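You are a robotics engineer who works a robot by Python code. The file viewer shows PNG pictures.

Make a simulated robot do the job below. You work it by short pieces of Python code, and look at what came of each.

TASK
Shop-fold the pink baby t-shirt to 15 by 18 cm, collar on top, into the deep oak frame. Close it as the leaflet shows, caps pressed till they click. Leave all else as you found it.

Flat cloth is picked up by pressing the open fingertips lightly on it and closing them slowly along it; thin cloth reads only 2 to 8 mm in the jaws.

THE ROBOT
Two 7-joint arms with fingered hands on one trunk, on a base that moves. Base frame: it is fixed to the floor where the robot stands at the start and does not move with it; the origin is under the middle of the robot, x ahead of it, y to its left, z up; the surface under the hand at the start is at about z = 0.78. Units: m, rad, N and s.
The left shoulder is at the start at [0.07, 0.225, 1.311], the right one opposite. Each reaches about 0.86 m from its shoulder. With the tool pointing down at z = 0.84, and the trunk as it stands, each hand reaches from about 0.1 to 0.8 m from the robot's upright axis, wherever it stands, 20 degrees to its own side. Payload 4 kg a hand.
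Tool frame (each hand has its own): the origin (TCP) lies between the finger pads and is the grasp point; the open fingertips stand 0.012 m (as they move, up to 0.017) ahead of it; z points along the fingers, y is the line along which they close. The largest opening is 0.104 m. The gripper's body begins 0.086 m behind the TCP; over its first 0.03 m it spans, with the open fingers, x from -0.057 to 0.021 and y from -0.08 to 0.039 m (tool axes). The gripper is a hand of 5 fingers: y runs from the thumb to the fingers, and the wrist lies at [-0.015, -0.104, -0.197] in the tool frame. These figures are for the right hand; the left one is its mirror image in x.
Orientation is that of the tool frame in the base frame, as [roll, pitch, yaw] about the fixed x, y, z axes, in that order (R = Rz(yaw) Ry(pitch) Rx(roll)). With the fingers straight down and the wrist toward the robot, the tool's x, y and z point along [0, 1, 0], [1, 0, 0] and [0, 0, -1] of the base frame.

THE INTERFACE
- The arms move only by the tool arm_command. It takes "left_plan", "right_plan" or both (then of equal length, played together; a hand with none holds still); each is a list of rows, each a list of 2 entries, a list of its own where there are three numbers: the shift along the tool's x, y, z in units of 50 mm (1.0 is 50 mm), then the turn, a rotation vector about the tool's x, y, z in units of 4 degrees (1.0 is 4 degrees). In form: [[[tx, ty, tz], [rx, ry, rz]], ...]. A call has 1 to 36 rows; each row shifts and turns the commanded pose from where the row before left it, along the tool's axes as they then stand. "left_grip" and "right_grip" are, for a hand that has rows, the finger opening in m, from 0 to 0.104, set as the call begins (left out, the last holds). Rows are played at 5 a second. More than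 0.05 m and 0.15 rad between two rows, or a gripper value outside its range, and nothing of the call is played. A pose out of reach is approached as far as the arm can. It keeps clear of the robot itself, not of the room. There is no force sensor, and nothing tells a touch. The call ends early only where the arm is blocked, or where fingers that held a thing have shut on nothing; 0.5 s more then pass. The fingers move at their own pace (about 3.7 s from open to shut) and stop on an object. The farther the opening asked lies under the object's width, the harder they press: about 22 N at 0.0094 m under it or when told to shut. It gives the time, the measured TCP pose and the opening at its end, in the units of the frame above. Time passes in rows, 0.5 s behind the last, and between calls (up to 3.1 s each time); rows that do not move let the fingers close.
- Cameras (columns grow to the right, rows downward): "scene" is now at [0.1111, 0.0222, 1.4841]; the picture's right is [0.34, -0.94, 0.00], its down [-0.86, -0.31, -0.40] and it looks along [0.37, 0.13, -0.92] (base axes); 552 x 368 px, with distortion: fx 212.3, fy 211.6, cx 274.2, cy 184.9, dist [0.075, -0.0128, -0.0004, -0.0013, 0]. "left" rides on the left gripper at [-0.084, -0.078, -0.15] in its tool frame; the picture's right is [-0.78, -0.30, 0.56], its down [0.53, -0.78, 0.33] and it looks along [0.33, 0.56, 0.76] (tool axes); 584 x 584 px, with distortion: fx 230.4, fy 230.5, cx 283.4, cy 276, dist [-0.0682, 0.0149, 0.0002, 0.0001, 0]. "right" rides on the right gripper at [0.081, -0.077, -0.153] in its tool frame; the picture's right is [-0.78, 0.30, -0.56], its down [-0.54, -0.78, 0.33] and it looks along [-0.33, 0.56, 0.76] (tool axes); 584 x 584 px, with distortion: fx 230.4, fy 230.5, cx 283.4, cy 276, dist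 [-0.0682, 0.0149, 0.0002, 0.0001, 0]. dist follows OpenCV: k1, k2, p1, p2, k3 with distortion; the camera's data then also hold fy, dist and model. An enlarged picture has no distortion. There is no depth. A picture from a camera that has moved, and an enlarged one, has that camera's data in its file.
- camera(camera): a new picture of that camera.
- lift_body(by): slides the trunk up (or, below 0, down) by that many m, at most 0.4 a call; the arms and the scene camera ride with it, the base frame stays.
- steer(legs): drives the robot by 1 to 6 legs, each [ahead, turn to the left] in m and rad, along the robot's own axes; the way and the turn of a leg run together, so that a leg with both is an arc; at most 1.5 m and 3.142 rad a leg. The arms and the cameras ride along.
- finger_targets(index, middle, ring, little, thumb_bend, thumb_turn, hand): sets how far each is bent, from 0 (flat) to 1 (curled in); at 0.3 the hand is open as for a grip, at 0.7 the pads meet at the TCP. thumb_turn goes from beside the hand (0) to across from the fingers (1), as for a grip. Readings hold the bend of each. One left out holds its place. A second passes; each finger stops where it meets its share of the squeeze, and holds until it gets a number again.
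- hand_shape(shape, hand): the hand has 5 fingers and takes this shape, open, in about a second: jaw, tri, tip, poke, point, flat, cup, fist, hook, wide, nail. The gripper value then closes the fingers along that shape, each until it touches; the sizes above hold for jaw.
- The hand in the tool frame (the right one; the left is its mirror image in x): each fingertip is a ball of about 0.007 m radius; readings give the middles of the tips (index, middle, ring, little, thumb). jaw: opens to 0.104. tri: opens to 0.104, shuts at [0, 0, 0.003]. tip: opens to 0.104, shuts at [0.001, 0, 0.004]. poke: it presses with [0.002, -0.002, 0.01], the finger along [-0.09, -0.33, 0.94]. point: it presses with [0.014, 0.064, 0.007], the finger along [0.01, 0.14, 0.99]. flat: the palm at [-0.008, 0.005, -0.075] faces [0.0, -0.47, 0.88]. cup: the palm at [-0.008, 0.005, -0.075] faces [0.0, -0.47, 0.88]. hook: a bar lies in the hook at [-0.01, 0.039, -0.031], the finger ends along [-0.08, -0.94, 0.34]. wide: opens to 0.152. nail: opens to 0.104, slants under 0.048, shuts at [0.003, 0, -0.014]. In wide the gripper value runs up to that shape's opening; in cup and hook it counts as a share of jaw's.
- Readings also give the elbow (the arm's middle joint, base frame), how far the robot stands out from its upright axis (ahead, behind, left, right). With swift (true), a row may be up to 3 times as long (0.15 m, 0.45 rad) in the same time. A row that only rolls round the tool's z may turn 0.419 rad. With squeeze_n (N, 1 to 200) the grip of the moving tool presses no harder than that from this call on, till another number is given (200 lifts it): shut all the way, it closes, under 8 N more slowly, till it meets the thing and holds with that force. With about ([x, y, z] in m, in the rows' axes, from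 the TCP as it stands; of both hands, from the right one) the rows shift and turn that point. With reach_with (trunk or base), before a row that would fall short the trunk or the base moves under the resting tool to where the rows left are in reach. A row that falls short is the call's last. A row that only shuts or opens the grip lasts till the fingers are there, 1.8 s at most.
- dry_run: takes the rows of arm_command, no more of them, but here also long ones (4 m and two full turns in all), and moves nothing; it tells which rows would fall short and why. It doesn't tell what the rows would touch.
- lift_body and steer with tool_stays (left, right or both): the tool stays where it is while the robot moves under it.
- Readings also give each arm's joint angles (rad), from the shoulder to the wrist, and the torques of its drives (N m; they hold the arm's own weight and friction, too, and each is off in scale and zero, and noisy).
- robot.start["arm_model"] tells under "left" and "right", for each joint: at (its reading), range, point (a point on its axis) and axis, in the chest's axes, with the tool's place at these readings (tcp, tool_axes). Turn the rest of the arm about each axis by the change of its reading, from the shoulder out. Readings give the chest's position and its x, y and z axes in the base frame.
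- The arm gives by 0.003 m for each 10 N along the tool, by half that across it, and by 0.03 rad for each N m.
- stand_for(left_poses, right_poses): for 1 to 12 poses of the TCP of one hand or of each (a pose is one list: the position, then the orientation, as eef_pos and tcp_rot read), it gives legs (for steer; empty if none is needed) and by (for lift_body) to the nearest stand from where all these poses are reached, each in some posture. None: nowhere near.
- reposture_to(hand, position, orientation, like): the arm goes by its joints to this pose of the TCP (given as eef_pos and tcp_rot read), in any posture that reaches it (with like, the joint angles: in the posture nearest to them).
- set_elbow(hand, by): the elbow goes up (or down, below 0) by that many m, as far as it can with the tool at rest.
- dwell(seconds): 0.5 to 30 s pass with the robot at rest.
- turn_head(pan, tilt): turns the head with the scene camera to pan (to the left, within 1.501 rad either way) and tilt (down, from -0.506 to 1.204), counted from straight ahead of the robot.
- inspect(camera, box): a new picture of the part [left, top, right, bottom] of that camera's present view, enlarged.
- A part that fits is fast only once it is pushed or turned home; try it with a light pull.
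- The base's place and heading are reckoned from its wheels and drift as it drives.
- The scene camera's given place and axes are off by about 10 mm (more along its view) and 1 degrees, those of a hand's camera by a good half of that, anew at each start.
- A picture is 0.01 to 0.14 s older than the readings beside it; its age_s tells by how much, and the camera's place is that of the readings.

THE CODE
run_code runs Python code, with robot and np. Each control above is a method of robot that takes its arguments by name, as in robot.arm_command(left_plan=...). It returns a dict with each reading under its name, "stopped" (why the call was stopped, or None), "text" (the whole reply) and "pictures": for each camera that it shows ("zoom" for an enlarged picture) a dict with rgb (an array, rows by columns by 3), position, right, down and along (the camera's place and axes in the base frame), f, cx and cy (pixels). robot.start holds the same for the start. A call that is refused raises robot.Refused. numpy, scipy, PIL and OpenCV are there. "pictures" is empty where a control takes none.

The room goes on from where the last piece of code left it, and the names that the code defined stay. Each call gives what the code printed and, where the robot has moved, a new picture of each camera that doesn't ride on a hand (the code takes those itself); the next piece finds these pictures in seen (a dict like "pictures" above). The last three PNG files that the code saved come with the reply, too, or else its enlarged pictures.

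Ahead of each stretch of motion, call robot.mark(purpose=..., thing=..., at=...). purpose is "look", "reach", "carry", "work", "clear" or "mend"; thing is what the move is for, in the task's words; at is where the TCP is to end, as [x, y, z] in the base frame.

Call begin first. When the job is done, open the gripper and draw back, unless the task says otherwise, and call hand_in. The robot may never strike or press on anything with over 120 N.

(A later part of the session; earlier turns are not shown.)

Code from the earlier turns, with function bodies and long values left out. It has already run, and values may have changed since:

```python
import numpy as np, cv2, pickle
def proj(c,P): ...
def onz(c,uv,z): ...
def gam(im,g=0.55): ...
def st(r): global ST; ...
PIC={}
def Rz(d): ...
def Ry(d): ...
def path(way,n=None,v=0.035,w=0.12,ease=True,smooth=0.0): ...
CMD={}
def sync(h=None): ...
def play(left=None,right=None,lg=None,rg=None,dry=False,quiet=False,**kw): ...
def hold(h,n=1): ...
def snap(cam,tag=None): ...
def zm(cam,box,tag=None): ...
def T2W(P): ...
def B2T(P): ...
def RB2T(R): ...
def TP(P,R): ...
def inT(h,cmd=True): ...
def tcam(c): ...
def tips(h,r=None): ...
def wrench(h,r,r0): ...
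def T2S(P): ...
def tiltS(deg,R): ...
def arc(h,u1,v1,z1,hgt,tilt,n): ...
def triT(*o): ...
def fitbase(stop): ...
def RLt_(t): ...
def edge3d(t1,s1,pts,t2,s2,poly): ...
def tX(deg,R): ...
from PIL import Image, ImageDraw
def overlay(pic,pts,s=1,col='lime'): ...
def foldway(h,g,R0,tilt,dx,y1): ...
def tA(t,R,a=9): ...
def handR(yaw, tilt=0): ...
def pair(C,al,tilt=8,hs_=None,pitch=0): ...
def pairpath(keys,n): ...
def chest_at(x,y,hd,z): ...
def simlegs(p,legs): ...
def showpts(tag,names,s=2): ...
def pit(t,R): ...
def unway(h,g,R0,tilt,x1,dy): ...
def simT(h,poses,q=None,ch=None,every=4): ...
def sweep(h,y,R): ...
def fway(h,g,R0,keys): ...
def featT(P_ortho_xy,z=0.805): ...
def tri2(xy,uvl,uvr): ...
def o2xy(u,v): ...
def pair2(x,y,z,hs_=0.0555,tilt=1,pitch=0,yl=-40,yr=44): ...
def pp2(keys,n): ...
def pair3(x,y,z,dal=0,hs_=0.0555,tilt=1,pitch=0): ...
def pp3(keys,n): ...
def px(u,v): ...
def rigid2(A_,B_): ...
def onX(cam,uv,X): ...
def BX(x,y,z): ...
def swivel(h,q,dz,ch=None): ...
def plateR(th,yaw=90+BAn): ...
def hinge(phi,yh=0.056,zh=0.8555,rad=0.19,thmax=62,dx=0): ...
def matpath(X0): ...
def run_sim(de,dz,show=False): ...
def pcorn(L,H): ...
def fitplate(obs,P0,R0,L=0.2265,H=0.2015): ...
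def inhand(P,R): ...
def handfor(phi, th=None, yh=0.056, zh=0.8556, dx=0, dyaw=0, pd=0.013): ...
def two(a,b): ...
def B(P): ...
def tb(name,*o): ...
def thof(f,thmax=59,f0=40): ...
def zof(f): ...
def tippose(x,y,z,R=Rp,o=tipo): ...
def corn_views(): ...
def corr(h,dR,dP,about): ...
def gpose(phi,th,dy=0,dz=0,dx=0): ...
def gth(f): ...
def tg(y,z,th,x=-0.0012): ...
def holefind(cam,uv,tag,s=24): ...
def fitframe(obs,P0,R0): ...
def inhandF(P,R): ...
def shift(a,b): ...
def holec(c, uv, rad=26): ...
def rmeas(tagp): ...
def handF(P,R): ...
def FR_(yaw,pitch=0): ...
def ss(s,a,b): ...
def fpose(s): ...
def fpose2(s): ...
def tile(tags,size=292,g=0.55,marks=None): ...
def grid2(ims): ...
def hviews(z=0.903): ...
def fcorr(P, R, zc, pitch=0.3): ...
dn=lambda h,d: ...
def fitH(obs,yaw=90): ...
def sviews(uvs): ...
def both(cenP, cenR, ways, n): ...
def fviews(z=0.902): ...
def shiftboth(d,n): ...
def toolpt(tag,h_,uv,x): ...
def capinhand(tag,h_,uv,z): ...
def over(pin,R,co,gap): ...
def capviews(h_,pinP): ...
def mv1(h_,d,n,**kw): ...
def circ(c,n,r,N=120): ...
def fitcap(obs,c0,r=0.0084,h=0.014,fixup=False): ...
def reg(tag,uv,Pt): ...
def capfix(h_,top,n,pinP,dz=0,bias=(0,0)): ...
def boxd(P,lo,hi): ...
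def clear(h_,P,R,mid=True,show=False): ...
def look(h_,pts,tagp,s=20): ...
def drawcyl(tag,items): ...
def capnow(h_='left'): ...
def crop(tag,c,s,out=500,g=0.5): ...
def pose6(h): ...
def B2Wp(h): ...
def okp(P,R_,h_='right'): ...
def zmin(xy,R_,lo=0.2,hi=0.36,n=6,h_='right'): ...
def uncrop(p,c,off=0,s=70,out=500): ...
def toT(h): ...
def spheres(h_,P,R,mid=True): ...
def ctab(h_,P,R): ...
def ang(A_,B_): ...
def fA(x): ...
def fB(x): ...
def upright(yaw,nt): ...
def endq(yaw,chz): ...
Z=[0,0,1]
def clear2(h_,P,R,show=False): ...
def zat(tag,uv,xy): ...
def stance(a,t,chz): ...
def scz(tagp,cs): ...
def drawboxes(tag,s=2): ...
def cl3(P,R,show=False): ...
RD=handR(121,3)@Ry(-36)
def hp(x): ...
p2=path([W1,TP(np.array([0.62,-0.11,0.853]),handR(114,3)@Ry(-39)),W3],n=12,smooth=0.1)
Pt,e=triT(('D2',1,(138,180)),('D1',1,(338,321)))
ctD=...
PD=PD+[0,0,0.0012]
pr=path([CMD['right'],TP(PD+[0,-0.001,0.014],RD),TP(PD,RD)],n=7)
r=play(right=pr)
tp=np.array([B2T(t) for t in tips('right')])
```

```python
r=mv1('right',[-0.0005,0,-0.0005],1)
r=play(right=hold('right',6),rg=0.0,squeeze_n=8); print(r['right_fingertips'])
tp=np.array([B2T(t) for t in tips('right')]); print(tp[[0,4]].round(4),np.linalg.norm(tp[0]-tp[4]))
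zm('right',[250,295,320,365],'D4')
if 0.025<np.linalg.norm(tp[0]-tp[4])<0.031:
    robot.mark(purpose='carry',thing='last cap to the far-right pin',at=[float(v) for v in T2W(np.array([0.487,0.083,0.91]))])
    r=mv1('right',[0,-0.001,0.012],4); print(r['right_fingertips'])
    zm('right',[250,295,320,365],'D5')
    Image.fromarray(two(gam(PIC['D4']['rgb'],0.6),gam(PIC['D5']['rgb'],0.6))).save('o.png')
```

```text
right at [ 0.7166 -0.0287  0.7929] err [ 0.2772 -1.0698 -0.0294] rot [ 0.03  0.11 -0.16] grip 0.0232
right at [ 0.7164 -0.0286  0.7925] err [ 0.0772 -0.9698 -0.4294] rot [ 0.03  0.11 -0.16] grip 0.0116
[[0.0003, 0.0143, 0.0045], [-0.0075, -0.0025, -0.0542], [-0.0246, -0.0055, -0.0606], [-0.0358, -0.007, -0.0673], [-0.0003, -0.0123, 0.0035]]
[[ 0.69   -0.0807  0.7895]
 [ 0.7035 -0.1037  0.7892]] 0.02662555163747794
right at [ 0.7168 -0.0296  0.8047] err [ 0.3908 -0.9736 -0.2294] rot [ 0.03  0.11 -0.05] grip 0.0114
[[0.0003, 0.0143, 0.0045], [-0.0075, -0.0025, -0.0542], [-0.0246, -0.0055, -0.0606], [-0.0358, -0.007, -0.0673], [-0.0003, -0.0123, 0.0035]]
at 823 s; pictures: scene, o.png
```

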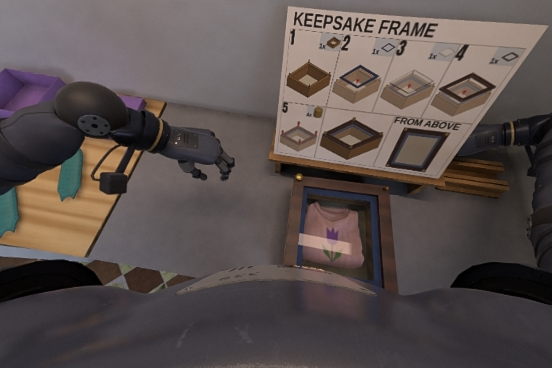

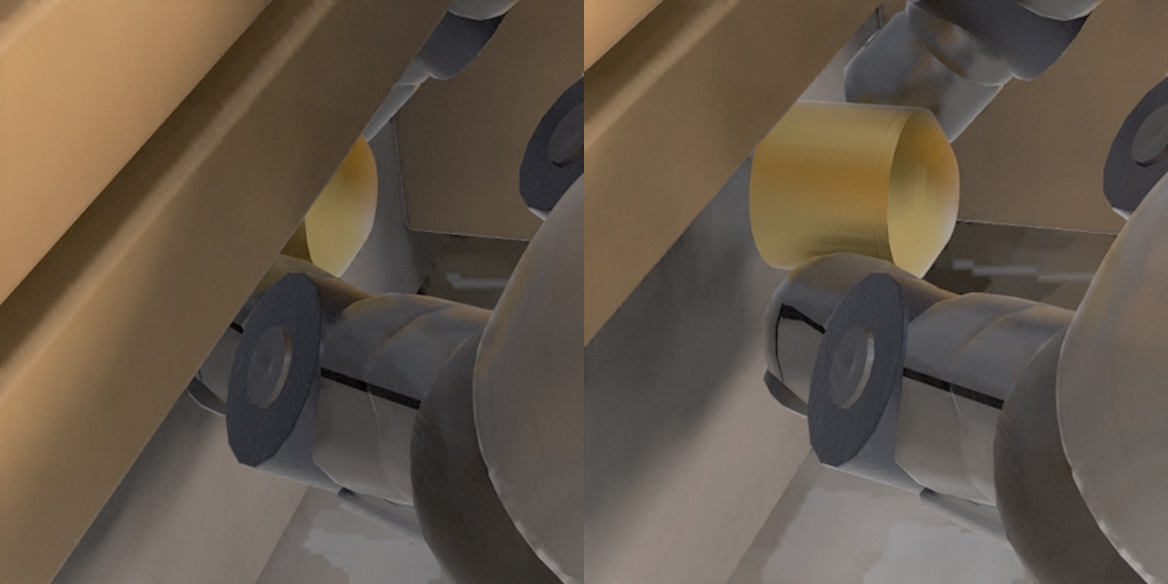

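```python
Pm,Rm=inT('right',False); nD=Rm.T@np.array([0,0,1.]); coD=np.array([0.0,0.001,0.004])+nD*(-0.003)
pinFR=np.array([0.4885,0.083,0.8905])
RP=Rz(-12)@Rm; PP=pinFR+[0,0,0.0075+0.011]-RP@coD; print(PP); cl3(PP,RP,True); cl3(PP-[0,0,0.021],RP,True)
way=[CMD['right'],TP(PD+[-0.003,-0.008,0.045],handR(117,3)@Ry(-39)),TP(np.array([0.62,-0.111,0.86]),handR(114,3)@Ry(-39)),TP(np.array([0.485,-0.105,0.895]),handR(112,3)@Ry(-36)),TP(np.array([0.465,0.02,0.925]),RP),TP(PP,RP)]
pr=path(way,n=24,smooth=0.08)
print([round(float(cl3(*toT(h))),3) for h in pr])
print([round(float(boxd((toT(h)[0]+toT(h)[1]@coD-[0,0,0.0075])[None],[0.563-0.009,-0.266,0.78],[0.669+0.009,-0.092,0.812])[0]),3) for h in pr[:10]])
qs=simT('right',pr,every=4)
d=play(right=pr,dry=True,quiet=True)
```

```text
[0.4867 0.0811 0.9152]
{'box': (0.015, 11)}
{'box': (-0.006, 0), 'plat': (0.027, 11)}
[0.009, 0.012, 0.013, 0.015, 0.015, 0.017, 0.018, 0.018, 0.019, 0.022, 0.019, 0.019, 0.025, 0.035, 0.04, 0.041, 0.045, 0.047, 0.038, 0.026, 0.02, 0.018, 0.016, 0.015]
[0.018, 0.015, 0.01, 0.017, 0.024, 0.032, 0.038, 0.043, 0.048, 0.053]
r 0 e0.000 [ 0.43  0.79  0.04  0.79  1.57 -1.69 -2.68] elb [ 0.38  -0.123  1.029] wr [ 0.66  -0.247  0.974]
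r 4 e0.000 [ 0.04  0.85  0.3   1.22  1.72 -1.63 -2.48] elb [ 0.296 -0.154  1.017] wr [ 0.59  -0.255  1.008]
r 8 e0.000 [-0.33  0.81  0.59  1.53  1.78 -1.62 -2.36] elb [ 0.215 -0.164  1.017] wr [ 0.511 -0.255  1.033]
r 12 e0.000 [-0.55  0.7   0.78  1.81  1.79 -1.63 -2.25] elb [ 0.152 -0.152  1.015] wr [ 0.45  -0.23   1.055]
r 16 e0.000 [-0.63  0.6   0.81  2.08  1.76 -1.58 -2.09] elb [ 0.116 -0.131  1.008] wr [ 0.417 -0.173  1.074]
r 20 e0.000 [-0.61  0.56  0.66  2.29  1.63 -1.46 -1.88] elb [ 0.116 -0.118  0.996] wr [ 0.414 -0.095  1.083]
r 23 e0.000 [-0.54  0.56  0.53  2.32  1.53 -1.4  -1.8 ] elb [ 0.134 -0.115  0.986] wr [ 0.425 -0.06   1.078]
every row is in reach
right fingertips at the last pose, as now bent (base frame): [[0.49, 0.142, 0.912], [0.474, 0.113, 0.963], [0.483, 0.113, 0.978], [0.49, 0.114, 0.99], [0.502, 0.117, 0.912]]
at 823 s; pictures: scene
```

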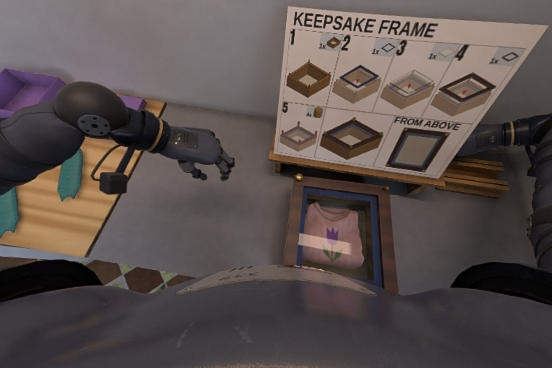

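```python
cs=tcam(snap('scene','S9')); u,v=proj(cs,pinFR); RB=[int(u-8),int(v-10),int(u+16),int(v+6)]; zm('scene',RB,'Q0s')
r=play(right=pr); r0=r; print(r['stopped'],r['right_fingertips'])
zm('scene',RB,'Q1s'); zm('right',[236,284,316,364],'Q1')
Image.fromarray(two(two(gam(PIC['Q0s']['rgb'],0.6),gam(PIC['Q1s']['rgb'],0.6)),gam(PIC['Q1']['rgb'],0.6))).save('o.png')
```

```text
right at [0.4943 0.1276 0.9149] err [ 0.938  -0.6637 -0.2804] rot [0.09 0.28 0.1 ] grip 0.011
None [[0.001, 0.0126, 0.0037], [-0.0075, -0.0025, -0.0542], [-0.0246, -0.0057, -0.062], [-0.0372, -0.0061, -0.0675], [0.0003, -0.0135, 0.0032]]
at 828 s; pictures: scene, o.png
```

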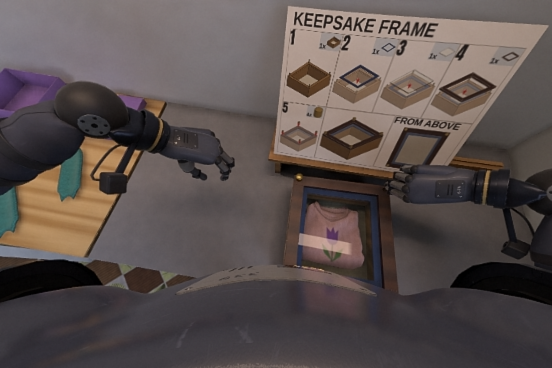

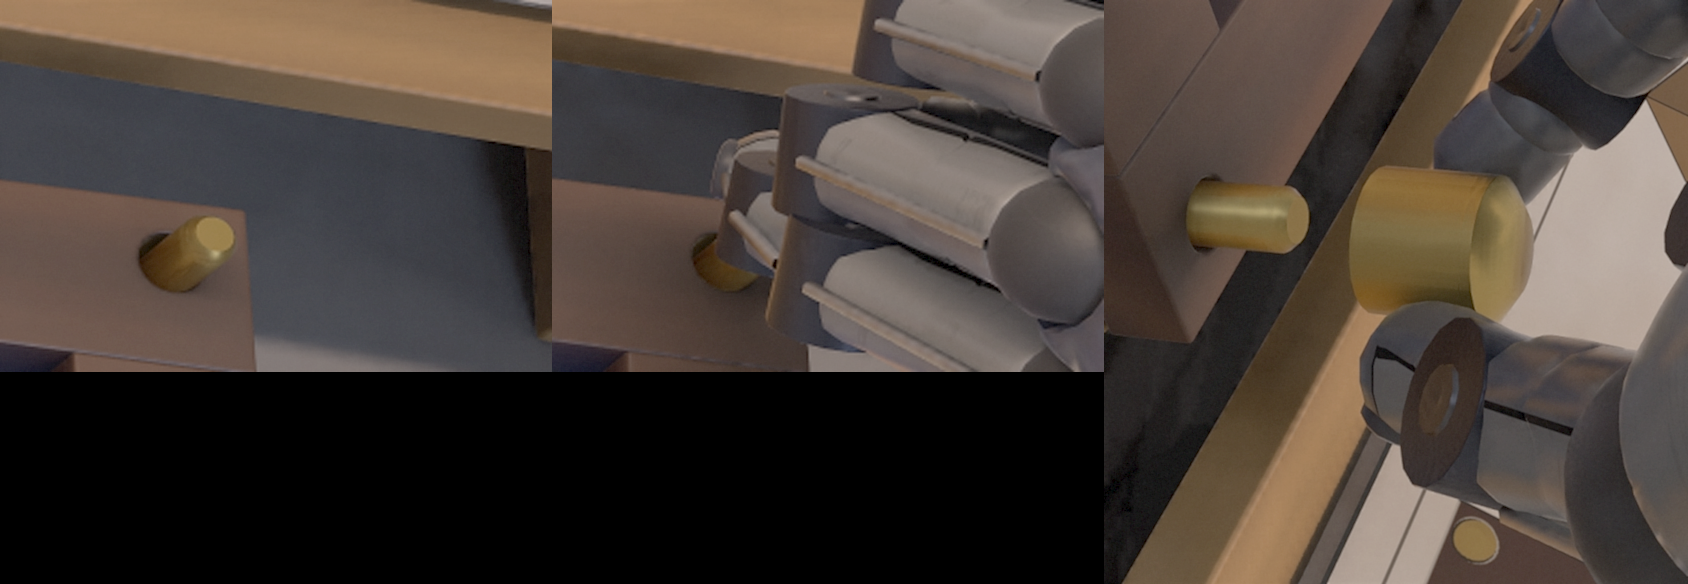

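```python
cl=tcam(snap('left','L9')); uu,vv=proj(cl,pinFR+[0,0,0.01]); print(uu,vv,cl['position'])
LB=[int(uu-15),int(vv-15),int(uu+15),int(vv+15)]; zm('left',LB,'Q1l'); zm('right',[244,294,300,350],'Q2')
Image.fromarray(two(gam(PIC['Q2']['rgb'],0.6),gam(PIC['Q1l']['rgb'],0.6))).save('o.png')
```

```text
260.8889189170106 119.419780799654 [0.3235 0.5367 1.1027]
at 828 s; pictures: o.png
```

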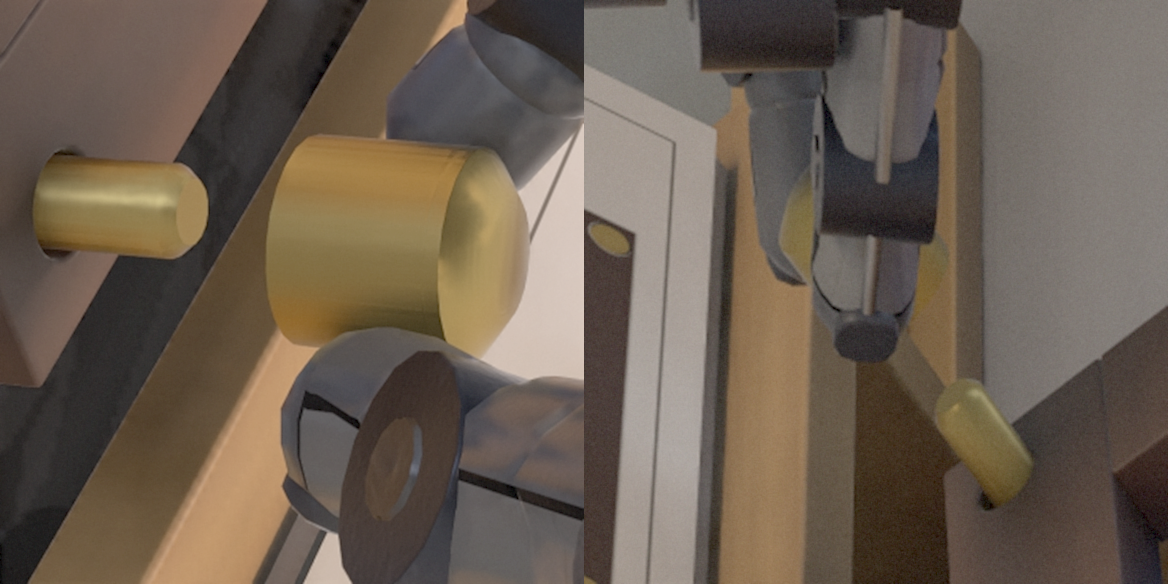

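```python
print(triT(('Q2',1,(192,210)),('Q1l',1,(373,397))),triT(('Q2',1,(192,210)),('Q0s',1,(213,237))))
pinT,_=triT(('Q2',1,(192,210)),('Q0s',1,(213,237)))
reg('Q2',(192,210),pinT); eL=reg('Q1l',(373,397),pinT)
obs=[('Q2','b',[(318,134),(283,170),(267,250),(278,320),(303,345)]),('Q2','t',[(478,147),(452,190),(438,260),(445,330)]),('Q1l','t',[(195,240),(200,255)]),('Q1l','b',[(366,262),(358,290),(342,310),(362,245)])]
ct,cn_=fitcap(obs,pinT+[0.002,0,0.026],h=0.0145)
Pm,Rm=inT('right',False); tp=np.array([B2T(t) for t in tips('right')]); print('tips mid',tp[[0,4]].mean(0).round(4),'pin',pinT.round(4),'n from grasp',(Rm@nD).round(3))
it=[(ct,cn_,0.0084,'red'),(ct-cn_*0.0145,cn_,0.0084,'red'),(pinT,Z,0.003,'cyan'),(pinT-[0,0,0.013],Z,0.004,'cyan')]
Image.fromarray(two(drawcyl('Q2',it),drawcyl('Q1l',it))).save('o.png')
```

```text
(array([0.4882, 0.0865, 0.8881]), [0.0011, 0.0011]) (array([0.4863, 0.0837, 0.8908]), [0.0001, 0.0001])
reg Q2 [-0.  0. -0.]
reg Q1l [-1.3 -2.3  3.8]
top [0.4857 0.0805 0.918 ] bottom [0.4857 0.0808 0.9035] tilt [-0.2 -1.2] rms 1.98
tips mid [0.489  0.0806 0.9117] pin [0.4863 0.0837 0.8908] n from grasp [ 0.005 -0.002  1.   ]
at 828 s; pictures: o.png
```

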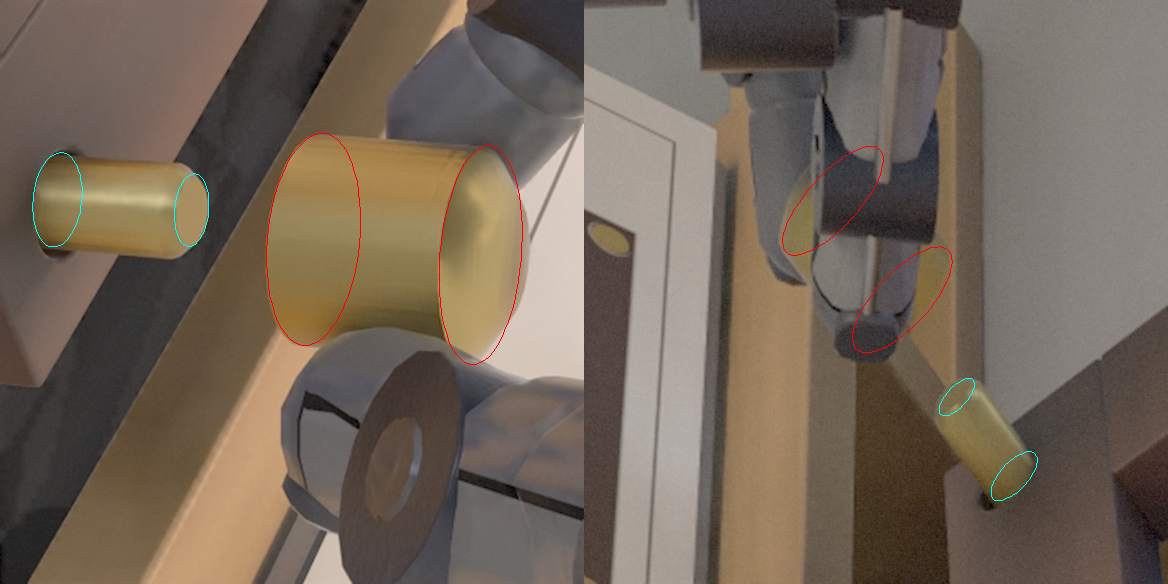

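```python
h=capfix('right',ct,cn_,pinT,dz=-0.0095)
r=play(right=path([CMD['right'],h],n=5)); r0=r
zm('left',LB,'Q3l'); zm('right',[244,294,300,350],'Q3')
Image.fromarray(two(gam(PIC['Q3']['rgb'],0.6),gam(PIC['Q3l']['rgb'],0.6))).save('o.png')
```

```text
shift [ 0.0006  0.0029 -0.0095]
right at [0.4943 0.1305 0.9055] err [ 0.5415 -0.9396 -0.1682] rot [-0.16  0.34  0.14] grip 0.011
at 829 s; pictures: scene, o.png
```

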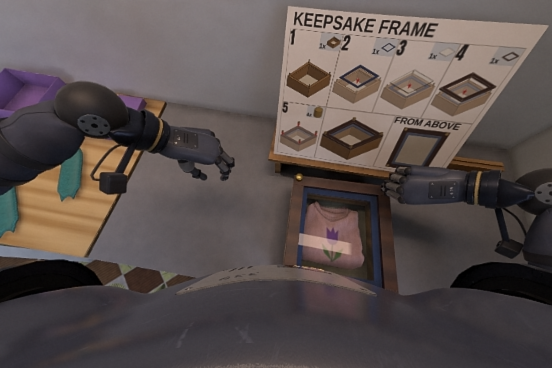

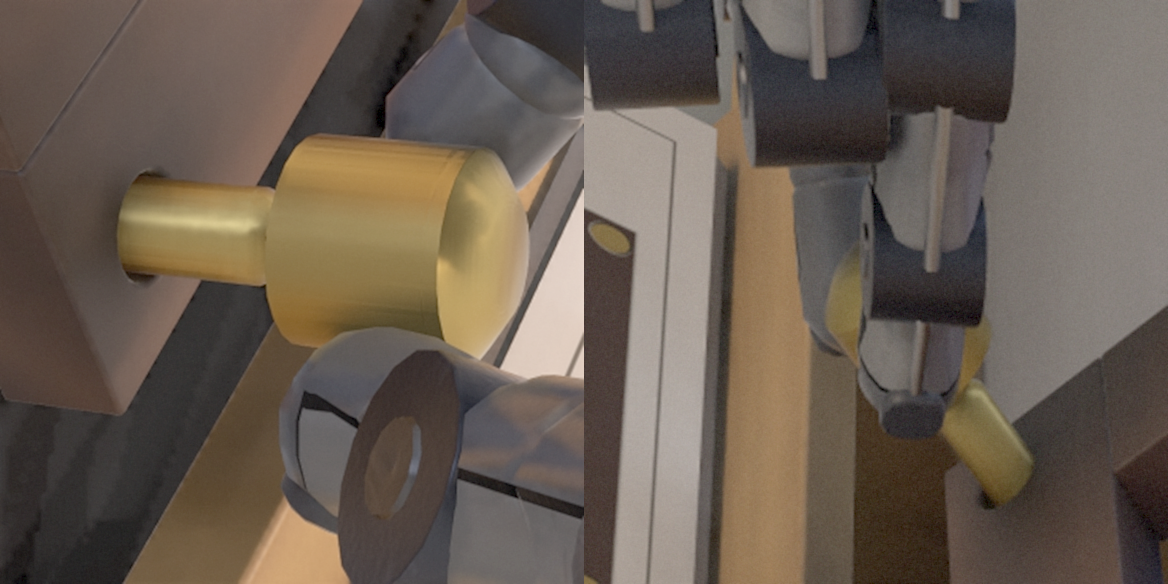

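```python
robot.mark(purpose='work',thing='cap onto far-right pin',at=[float(v) for v in T2W(inT('right')[0]+np.array([0,0,-0.013]))])
r=mv1('right',[-0.0002,0,-0.007],4); F=wrench('right',r,r0); print(F.round(1))
zm('right',[244,294,300,350],'Q4')
ok=np.linalg.norm(F)<3 and abs(r['right_eef_pos'][2]-CMD['right'][0][2])<0.0012
Image.fromarray(gam(PIC['Q4']['rgb'],0.6)).save('o.png'); print(ok)
```

```text
right at [0.4944 0.1313 0.8985] err [ 0.8407 -0.1224 -0.1682] rot [-0.24  0.3   0.13] grip 0.0108
[-1.8 -2.1  2.4]
False
at 830 s; pictures: scene, o.png
```

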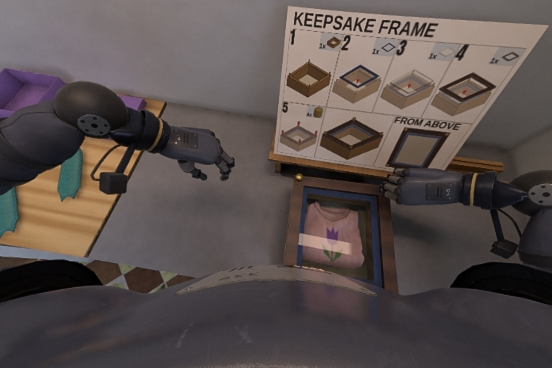

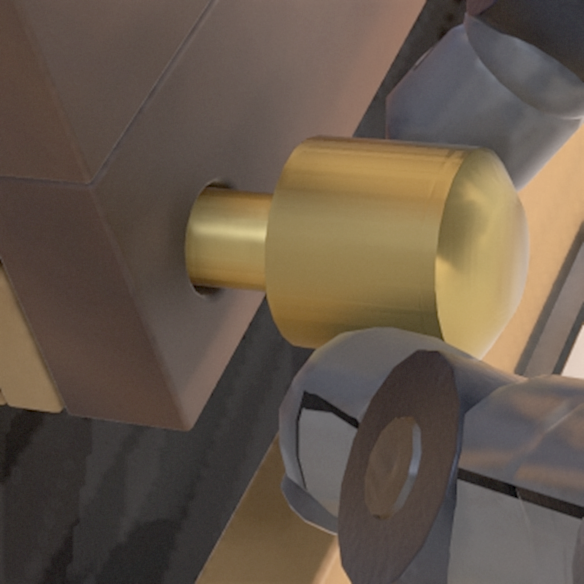

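```python
r=mv1('right',[0,0,-0.006],3); F=wrench('right',r,r0); print(F.round(1))
if abs(r['right_eef_pos'][2]-CMD['right'][0][2])<0.002:
    robot.mark(purpose='clear',thing='far-right cap',at=[float(v) for v in T2W(inT('right')[0]+np.array([0,0,0.03]))])
    r=play(right=hold('right',3),rg=0.028,squeeze_n=200)
zm('right',[244,294,300,350],'Q5'); zm('left',LB,'Q5l')
Image.fromarray(two(gam(PIC['Q5']['rgb'],0.6),gam(PIC['Q5l']['rgb'],0.6))).save('o.png')
```

```text
right at [0.4942 0.131  0.8927] err [ 0.6407 -0.4224  0.0318] rot [-0.24  0.3   0.13] grip 0.0108
[-0.2 -1.2  1.3]
right at [0.4943 0.1309 0.8926] err [ 0.7407 -0.5224 -0.0682] rot [-0.24  0.3   0.13] grip 0.026
at 833 s; pictures: scene, o.png
```

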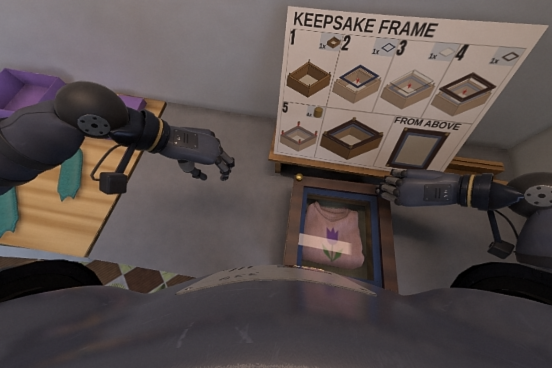

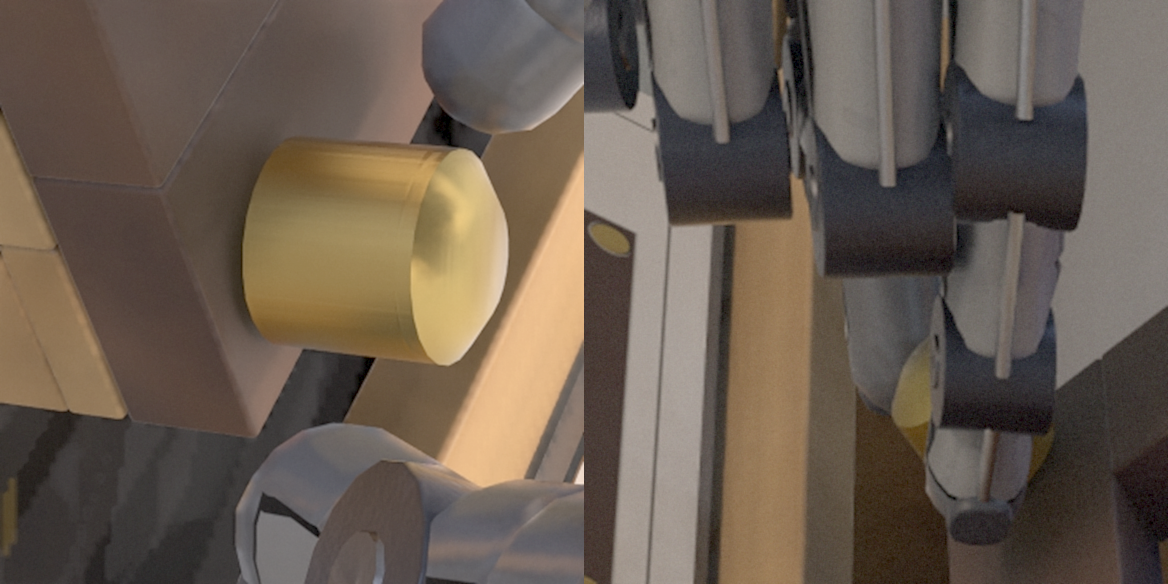

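```python
capFR=np.array([pinT[0],pinT[1],0.8955]); RV=handR(105,0)
Pc,Rc=inT('right')
robot.mark(purpose='reach',thing='far-right cap',at=[float(v) for v in T2W(capFR+[0,0,0.016])])
p1=path([CMD['right'],TP(Pc+[0,0,0.022],Rc),TP(np.array([0.484,0.083,0.925]),handR(106,1)@Ry(-20))],n=7,smooth=0.2)
PV=np.array([capFR[0],capFR[1],0.912])-RV@np.array([-0.0002,0.0022,0])
p2=path([p1[-1],TP(PV+[0,0,0.008],RV),TP(PV,RV)],n=12,smooth=0.2)
clear('right',*toT(p2[-1]),show=True); clear('right',PV-[0,0,0.022],RV,show=True)
simT('right',p1+p2,every=6)
d=play(right=p1+p2,dry=True,quiet=True)
if 'every row is in reach' in d['text']:
    r=play(right=p1)
    r=robot.hand_shape(shape='tri',hand='right'); st(r)
    r=play(right=p2+hold('right',0) if False else p2,rg=0.003,squeeze_n=200)
    if r['right_gripper_width']>0.006: r=play(right=hold('right',2))
    r0=r; print(r['right_fingertips'],r['right_gripper_width'])
    tp=np.array([B2T(t) for t in tips('right')]); print(tp[[0,1,4]].round(4),tp[[0,1,4]].mean(0).round(4))
    zm('right',[250,290,330,370],'Q6'); zm('left',LB,'Q6l')
    Image.fromarray(two(gam(PIC['Q6']['rgb'],0.6),gam(PIC['Q6l']['rgb'],0.6))).save('o.png')
```

```text
{'box': np.float64(0.025), 'plat': np.float64(0.04), 'leaf': np.float64(0.043)}
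{'box': np.float64(0.003), 'plat': np.float64(0.028), 'leaf': np.float64(0.032)}
r 0 e0.000 [-0.55  0.57  0.48  2.31  1.48 -1.36 -1.81] elb [ 0.133 -0.117  0.988] wr [ 0.427 -0.053  1.066]
r 6 e0.000 [-0.39  0.77  0.39  2.32  1.51 -1.49 -1.4 ] elb [ 0.196 -0.154  1.007] wr [ 0.462 -0.035  1.114]
r 12 e0.000 [-0.24  0.87  0.24  2.24  1.55 -1.57 -1.23] elb [ 0.24  -0.167  1.021] wr [ 0.498 -0.024  1.118]
r 18 e0.000 [-0.1   0.9   0.08  2.14  1.58 -1.63 -1.13] elb [ 0.27  -0.167  1.026] wr [ 0.528 -0.015  1.109]
every row is in reach
right fingertips at the last pose, as now bent (base frame): [[0.487, 0.148, 0.908], [0.503, 0.128, 0.96], [0.52, 0.13, 0.966], [0.532, 0.134, 0.973], [0.502, 0.108, 0.909]]
right at [0.4914 0.1292 0.9244] err [ 0.8509 -0.6987 -0.6   ] rot [-0.04  0.11  0.13] grip 0.026
right at [0.4942 0.1283 0.9114] err [ 0.8253 -0.3805 -0.6   ] rot [-0.01  0.3   0.02] grip 0.0212
right at [0.4942 0.1283 0.9115] err [ 0.8253 -0.3805 -0.5   ] rot [0.03 0.19 0.02] grip 0.0034
[[0.0074, 0.0095, 0.0044], [-0.0087, 0.0086, 0.0041], [-0.0249, -0.0064, -0.0548], [-0.0369, -0.0085, -0.0609], [0.0, -0.0093, 0.0035]] 0.0034
[[0.4779 0.0884 0.9071]
 [0.4937 0.0917 0.9074]
 [0.4899 0.0721 0.908 ]] [0.4871 0.084  0.9075]
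at 839 s; pictures: scene, o.png
```

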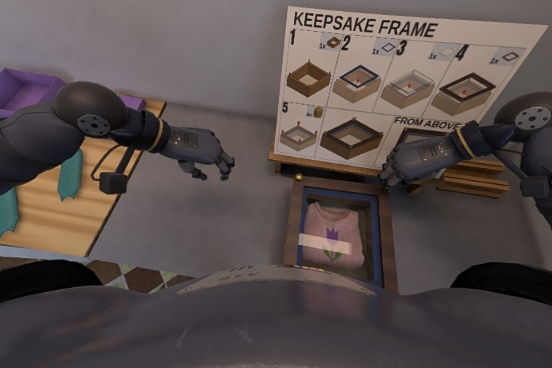

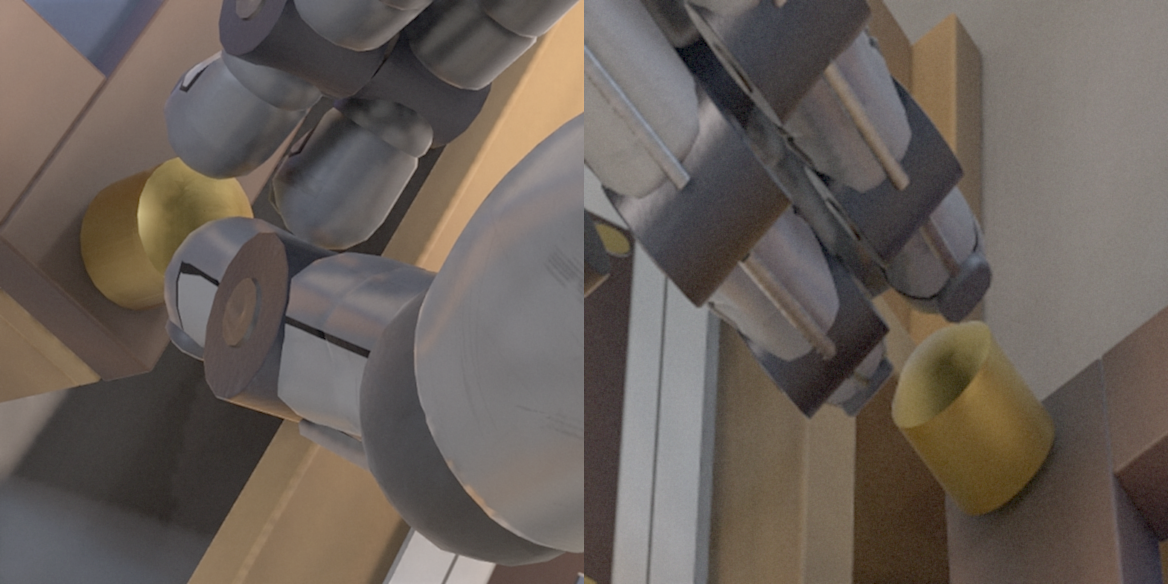

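```python
cT=onz(tcam('Q6'),(196,220),0.8935); cen=tp[[0,1,4]].mean(0); dxy=0.5*(cT[:2]+capFR[:2])-cen[:2]; print(cT,cen,dxy)
robot.mark(purpose='work',thing='press far-right cap till it clicks',at=[float(v) for v in T2W(np.array([*capFR[:2],0.895]))])
Pc,Rc=inT('right')
r=play(right=path([CMD['right'],TP(Pc+[*dxy,-0.004],Rc),TP(Pc+[*dxy,-0.017],Rc)],n=6)); F=wrench('right',r,r0); print(F.round(1),inT('right',False)[0])
zm('left',LB,'Q7l')
if np.hypot(*F[:2])<6:
    r=mv1('right',[0,0,-0.007],3); print(wrench('right',r,r0).round(1),inT('right',False)[0],r['stopped'])
    zm('left',LB,'Q8l')
Image.fromarray(two(gam(PIC['Q7l']['rgb'],0.6),gam(PIC['Q8l']['rgb'],0.6))).save('o.png')
```

```text
[0.4864 0.084  0.8935] [0.4871 0.084  0.9075] [-0.0008 -0.0002]
right at [0.493  0.1309 0.9023] err [0.386  2.4682 7.3   ] rot [ 0.45 -0.14  0.13] grip 0.0042
[ 0.8  4.1 17.6] [0.4865 0.0838 0.9023]
right at [0.4923 0.1321 0.9021] err [-0.314   3.6682 14.1   ] rot [ 0.63 -0.62  0.14] grip 0.0036
[ 0.   3.5 32. ] [0.4859 0.085  0.9021] None
at 842 s; pictures: scene, o.png
```

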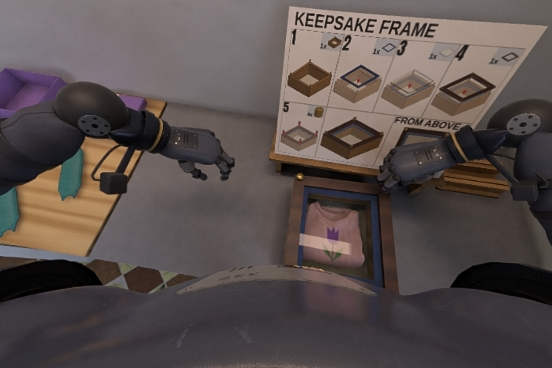

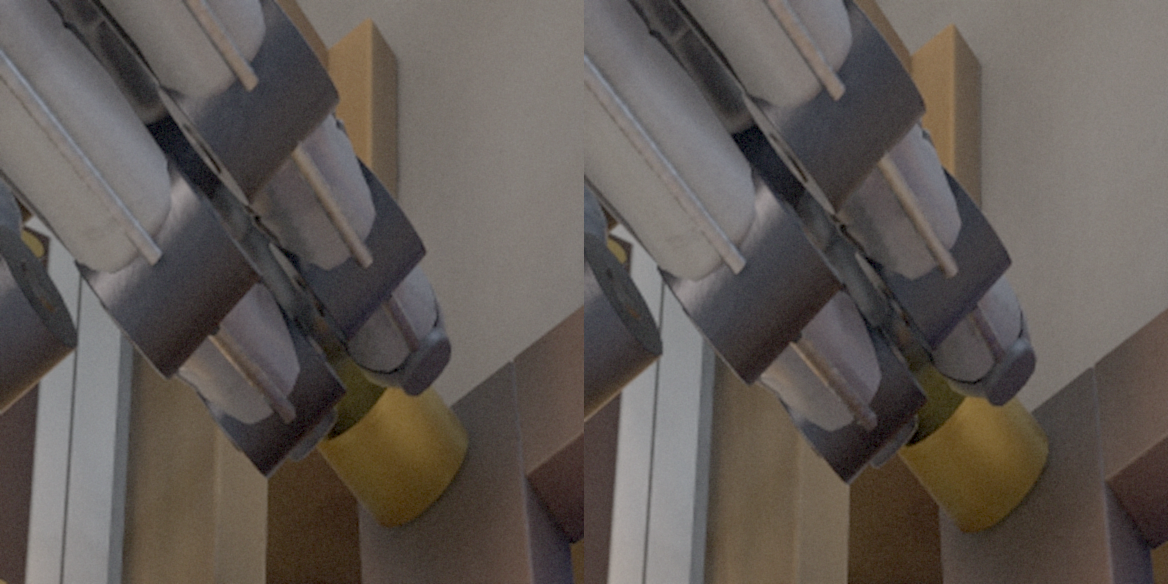

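```python
robot.mark(purpose='work',thing='check far-right cap with a light pull',at=[float(v) for v in T2W(np.array([*capFR[:2],0.892]))])
Pc,Rc=inT('right')
r=play(right=path([CMD['right'],TP(np.array([Pc[0],Pc[1],0.9075]),Rc)],n=4))
zm('left',LB,'Q9l')
r=play(right=hold('right',2),rg=0.024)
r=play(right=path([CMD['right'],TP(np.array([Pc[0]-0.0003,Pc[1]+0.0008,0.8918]),Rc)],n=4)); ra=r
r=play(right=hold('right',5),rg=0.0,squeeze_n=14); print(r['right_fingertips'],wrench('right',r,ra).round(1))
zm('right',[250,290,330,370],'Q10')
r=mv1('right',[0,0,0.003],3); print(wrench('right',r,ra).round(1), inT('right',False)[0])
zm('right',[250,290,330,370],'Q11')
Image.fromarray(two(two(gam(PIC['Q9l']['rgb'],0.6),gam(PIC['Q10']['rgb'],0.6)),gam(PIC['Q11']['rgb'],0.6))).save('o.png')
```

```text
right at [0.4935 0.1285 0.9074] err [ 0.886   0.0682 -0.1   ] rot [0.03 0.19 0.08] grip 0.0032
right at [0.4934 0.1281 0.9076] err [ 0.786  -0.3318  0.1   ] rot [0.03 0.19 0.08] grip 0.0222
right at [0.4928 0.1283 0.8918] err [ 0.554  -0.9029 -0.    ] rot [0.03 0.19 0.08] grip 0.0224
right at [0.4922 0.1281 0.8912] err [-0.046  -1.1029 -0.6   ] rot [0.13 0.23 0.13] grip 0.008
[[0.008, 0.0091, 0.0042], [-0.0085, 0.0124, 0.0037], [-0.0249, -0.0069, -0.0638], [-0.0363, -0.0068, -0.0684], [0.0009, -0.0115, 0.0039]] [-1.9 -0.3 -2.6]
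right at [0.4925 0.1284 0.892 ] err [ 0.254  -0.8029 -2.8   ] rot [0.1  0.34 0.13] grip 0.0072
[-1.1  0.6 -7.6] [0.4858 0.0813 0.892 ]
at 848 s; pictures: scene, o.png
```

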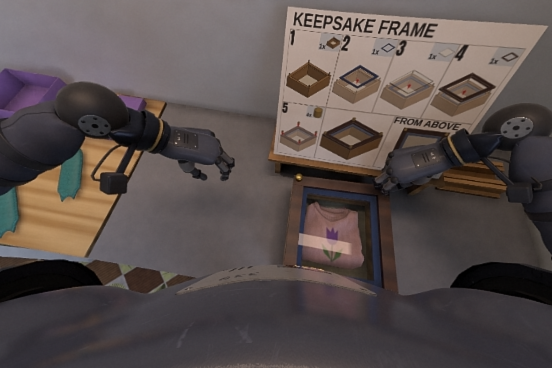

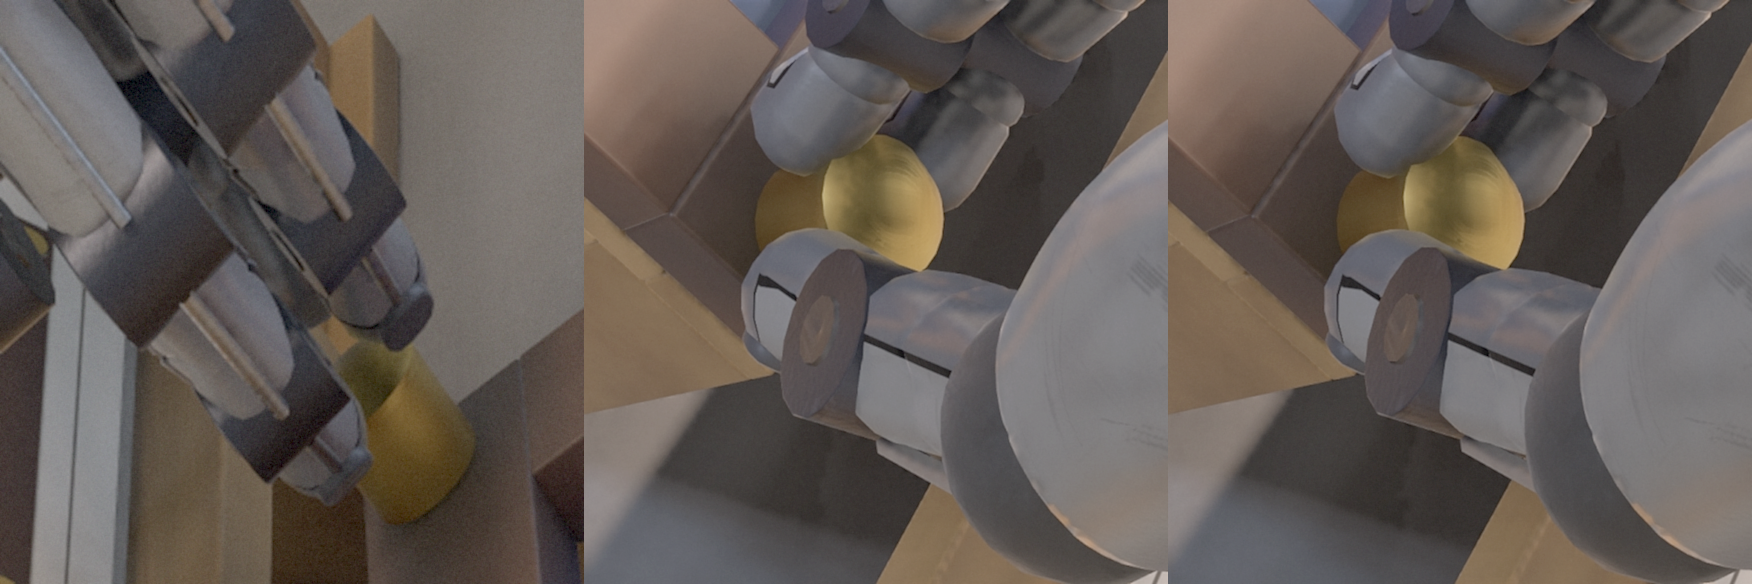

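```python
PE=np.array([0.44,-0.07,0.95])
robot.mark(purpose='clear',thing='deep oak frame',at=[float(v) for v in T2W(PE)])
r=play(right=hold('right',2),rg=0.028,squeeze_n=200); sync()
Pc,Rc=inT('right')
pr=path([CMD['right'],TP(Pc+[0,0,0.03],Rc),TP(PE,handR(105,0)@Ry(-15))],n=10,smooth=0.2)
simT('right',pr,every=9)
d=play(right=pr,dry=True,quiet=True)
if 'every row is in reach' in d['text']:
    r=play(right=pr,rg=0.05)
zm('scene',[262,160,412,290],'Z1'); snap('left','ZL'); snap('right','ZR')
Image.fromarray(gam(PIC['Z1']['rgb'],0.7)).resize((1104,int(PIC['Z1']['rgb'].shape[0]*2)),Image.BICUBIC).save('z1.png')
Image.fromarray(two(gam(PIC['ZL']['rgb'],0.6),gam(PIC['ZR']['rgb'],0.6))).save('z2.png')
```

```text
right at [0.4927 0.1286 0.8946] err [ 0.454  -0.6029 -0.2   ] rot [0.03 0.19 0.08] grip 0.0272
r 0 e0.000 [-0.11  0.9   0.07  2.13  1.57 -1.62 -1.15] elb [ 0.268 -0.166  1.025] wr [ 0.528 -0.016  1.101]
r 9 e0.000 [-0.62  0.74  0.93  2.11  1.75 -1.83 -1.68] elb [ 0.142 -0.164  1.034] wr [ 0.432 -0.18   1.144]
every row is in reach
right fingertips at the last pose, as now bent (base frame): [[0.446, -0.009, 0.944], [0.462, -0.003, 0.949], [0.471, -0.029, 1.011], [0.48, -0.027, 1.019], [0.468, -0.046, 0.947]]
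right at [ 0.4598 -0.026   0.95  ] err [-0.1265  0.3295 -0.    ] rot [ 0.29 -0.21 -0.16] grip 0.0484
at 853 s; pictures: scene, z1.png, z2.png
```

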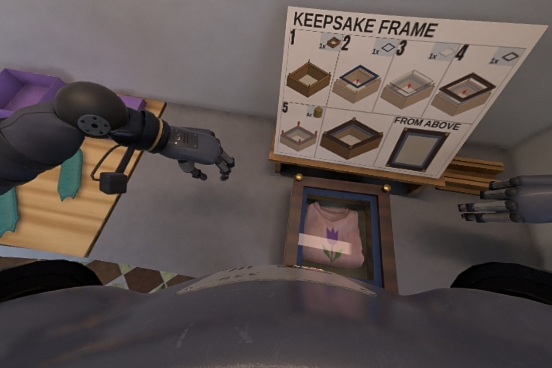

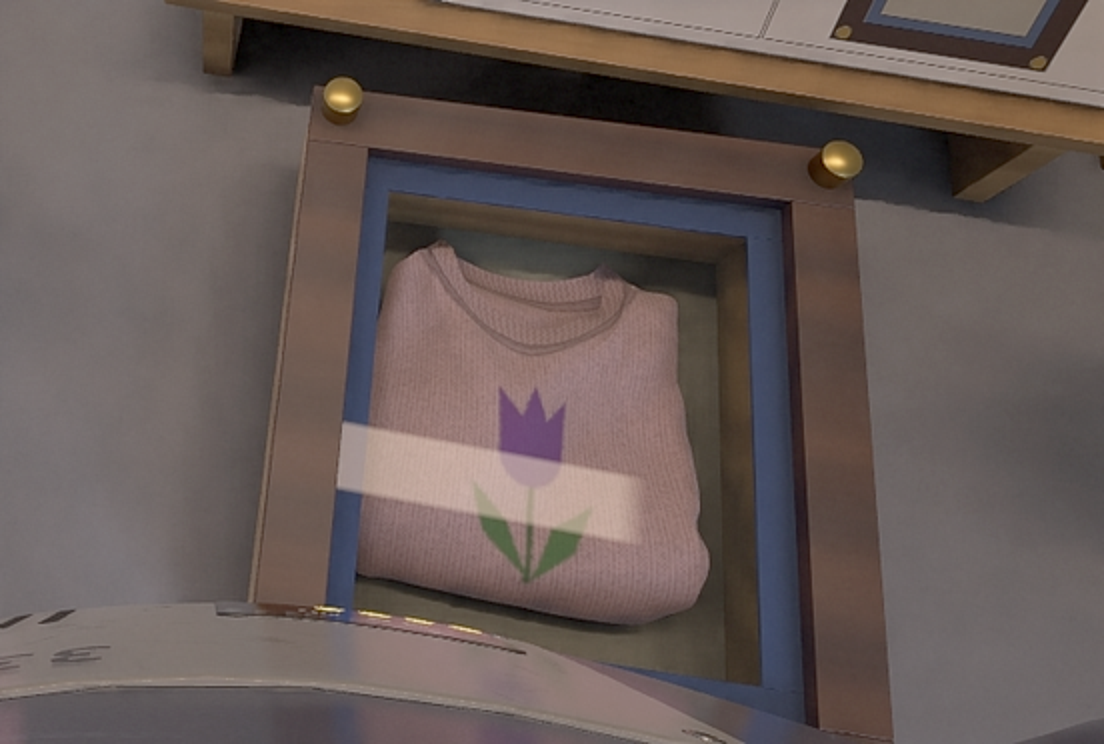

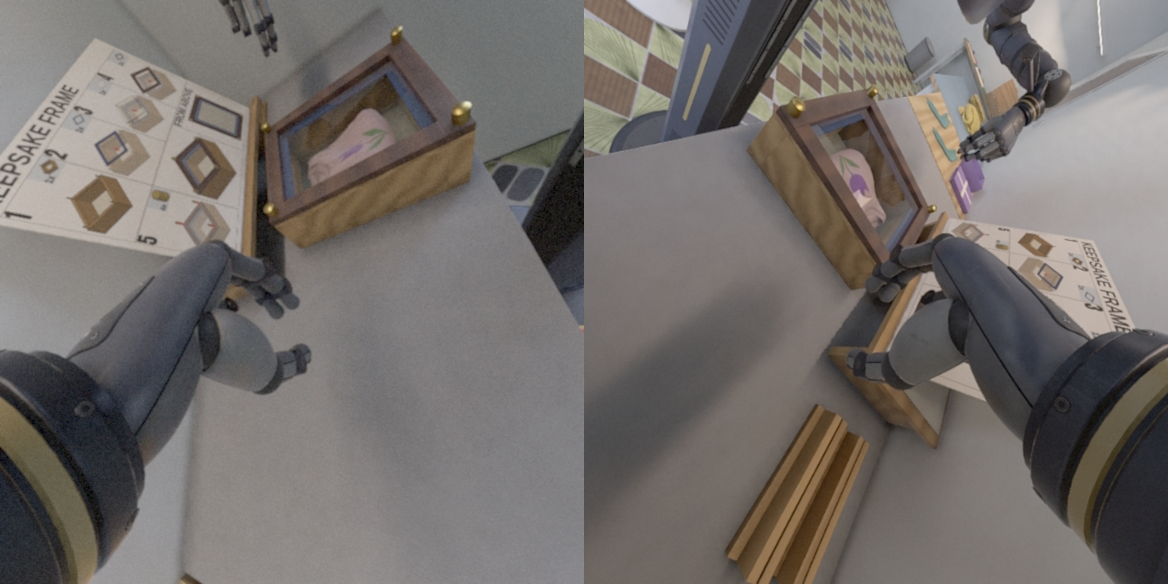

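```python
cz=tcam('Z1'); f_=lambda p,z: onz(cz,(p[0]/2,p[1]/2),z)
z=0.805
top=[f_(p,z) for p in [(437,243),(600,268),(672,297)]]; bot=[f_(p,z) for p in [(400,588),(520,612),(620,625)]]
print('length',[round(float((B(a_)-B(b_))[0]),3) for a_,b_ in zip(top,bot)])
print('width at shoulders',round(float((B(f_((388,275),z))-B(f_((677,310),z)))[1]),3),'visible width at hem',round(float((B(f_((357,560),z))-B(f_((708,575),z)))[1]),3))
drawboxes('ZR').crop((200,550,900,1168)).save('z3.png')
```

```text
length [0.164, 0.165, 0.154]
width at shoulders 0.14 visible width at hem 0.155
at 853 s; pictures: z3.png
```

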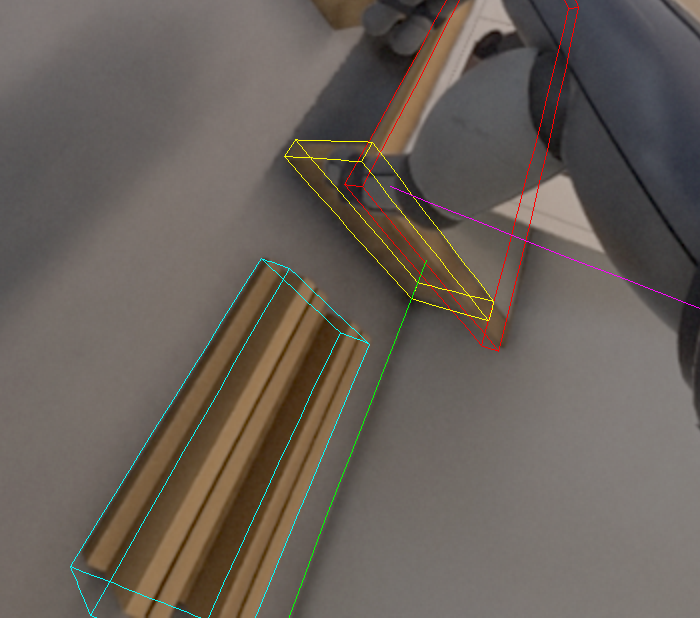

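```python
ol=[(437,243),(448,243),(600,268),(612,268),(672,297),(680,350),(697,480),(709,570),(697,605),(620,625),(520,612),(430,592),(357,575),(370,400),(388,275)]
for z in (0.795,0.805):
    Q=np.array([B(f_(p,z)) for p in ol]); print(z,(Q.max(0)-Q.min(0))[:2].round(3),Q.min(0)[:2].round(3),Q.max(0)[:2].round(3))
```

```text
0.795 [0.17  0.159] [-0.076 -0.084] [0.094 0.076]
0.805 [0.167 0.156] [-0.077 -0.08 ] [0.09  0.077]
at 853 s; pictures: none, as the robot has not moved
```

Request:
hand_in()

```text
Handed in.
```

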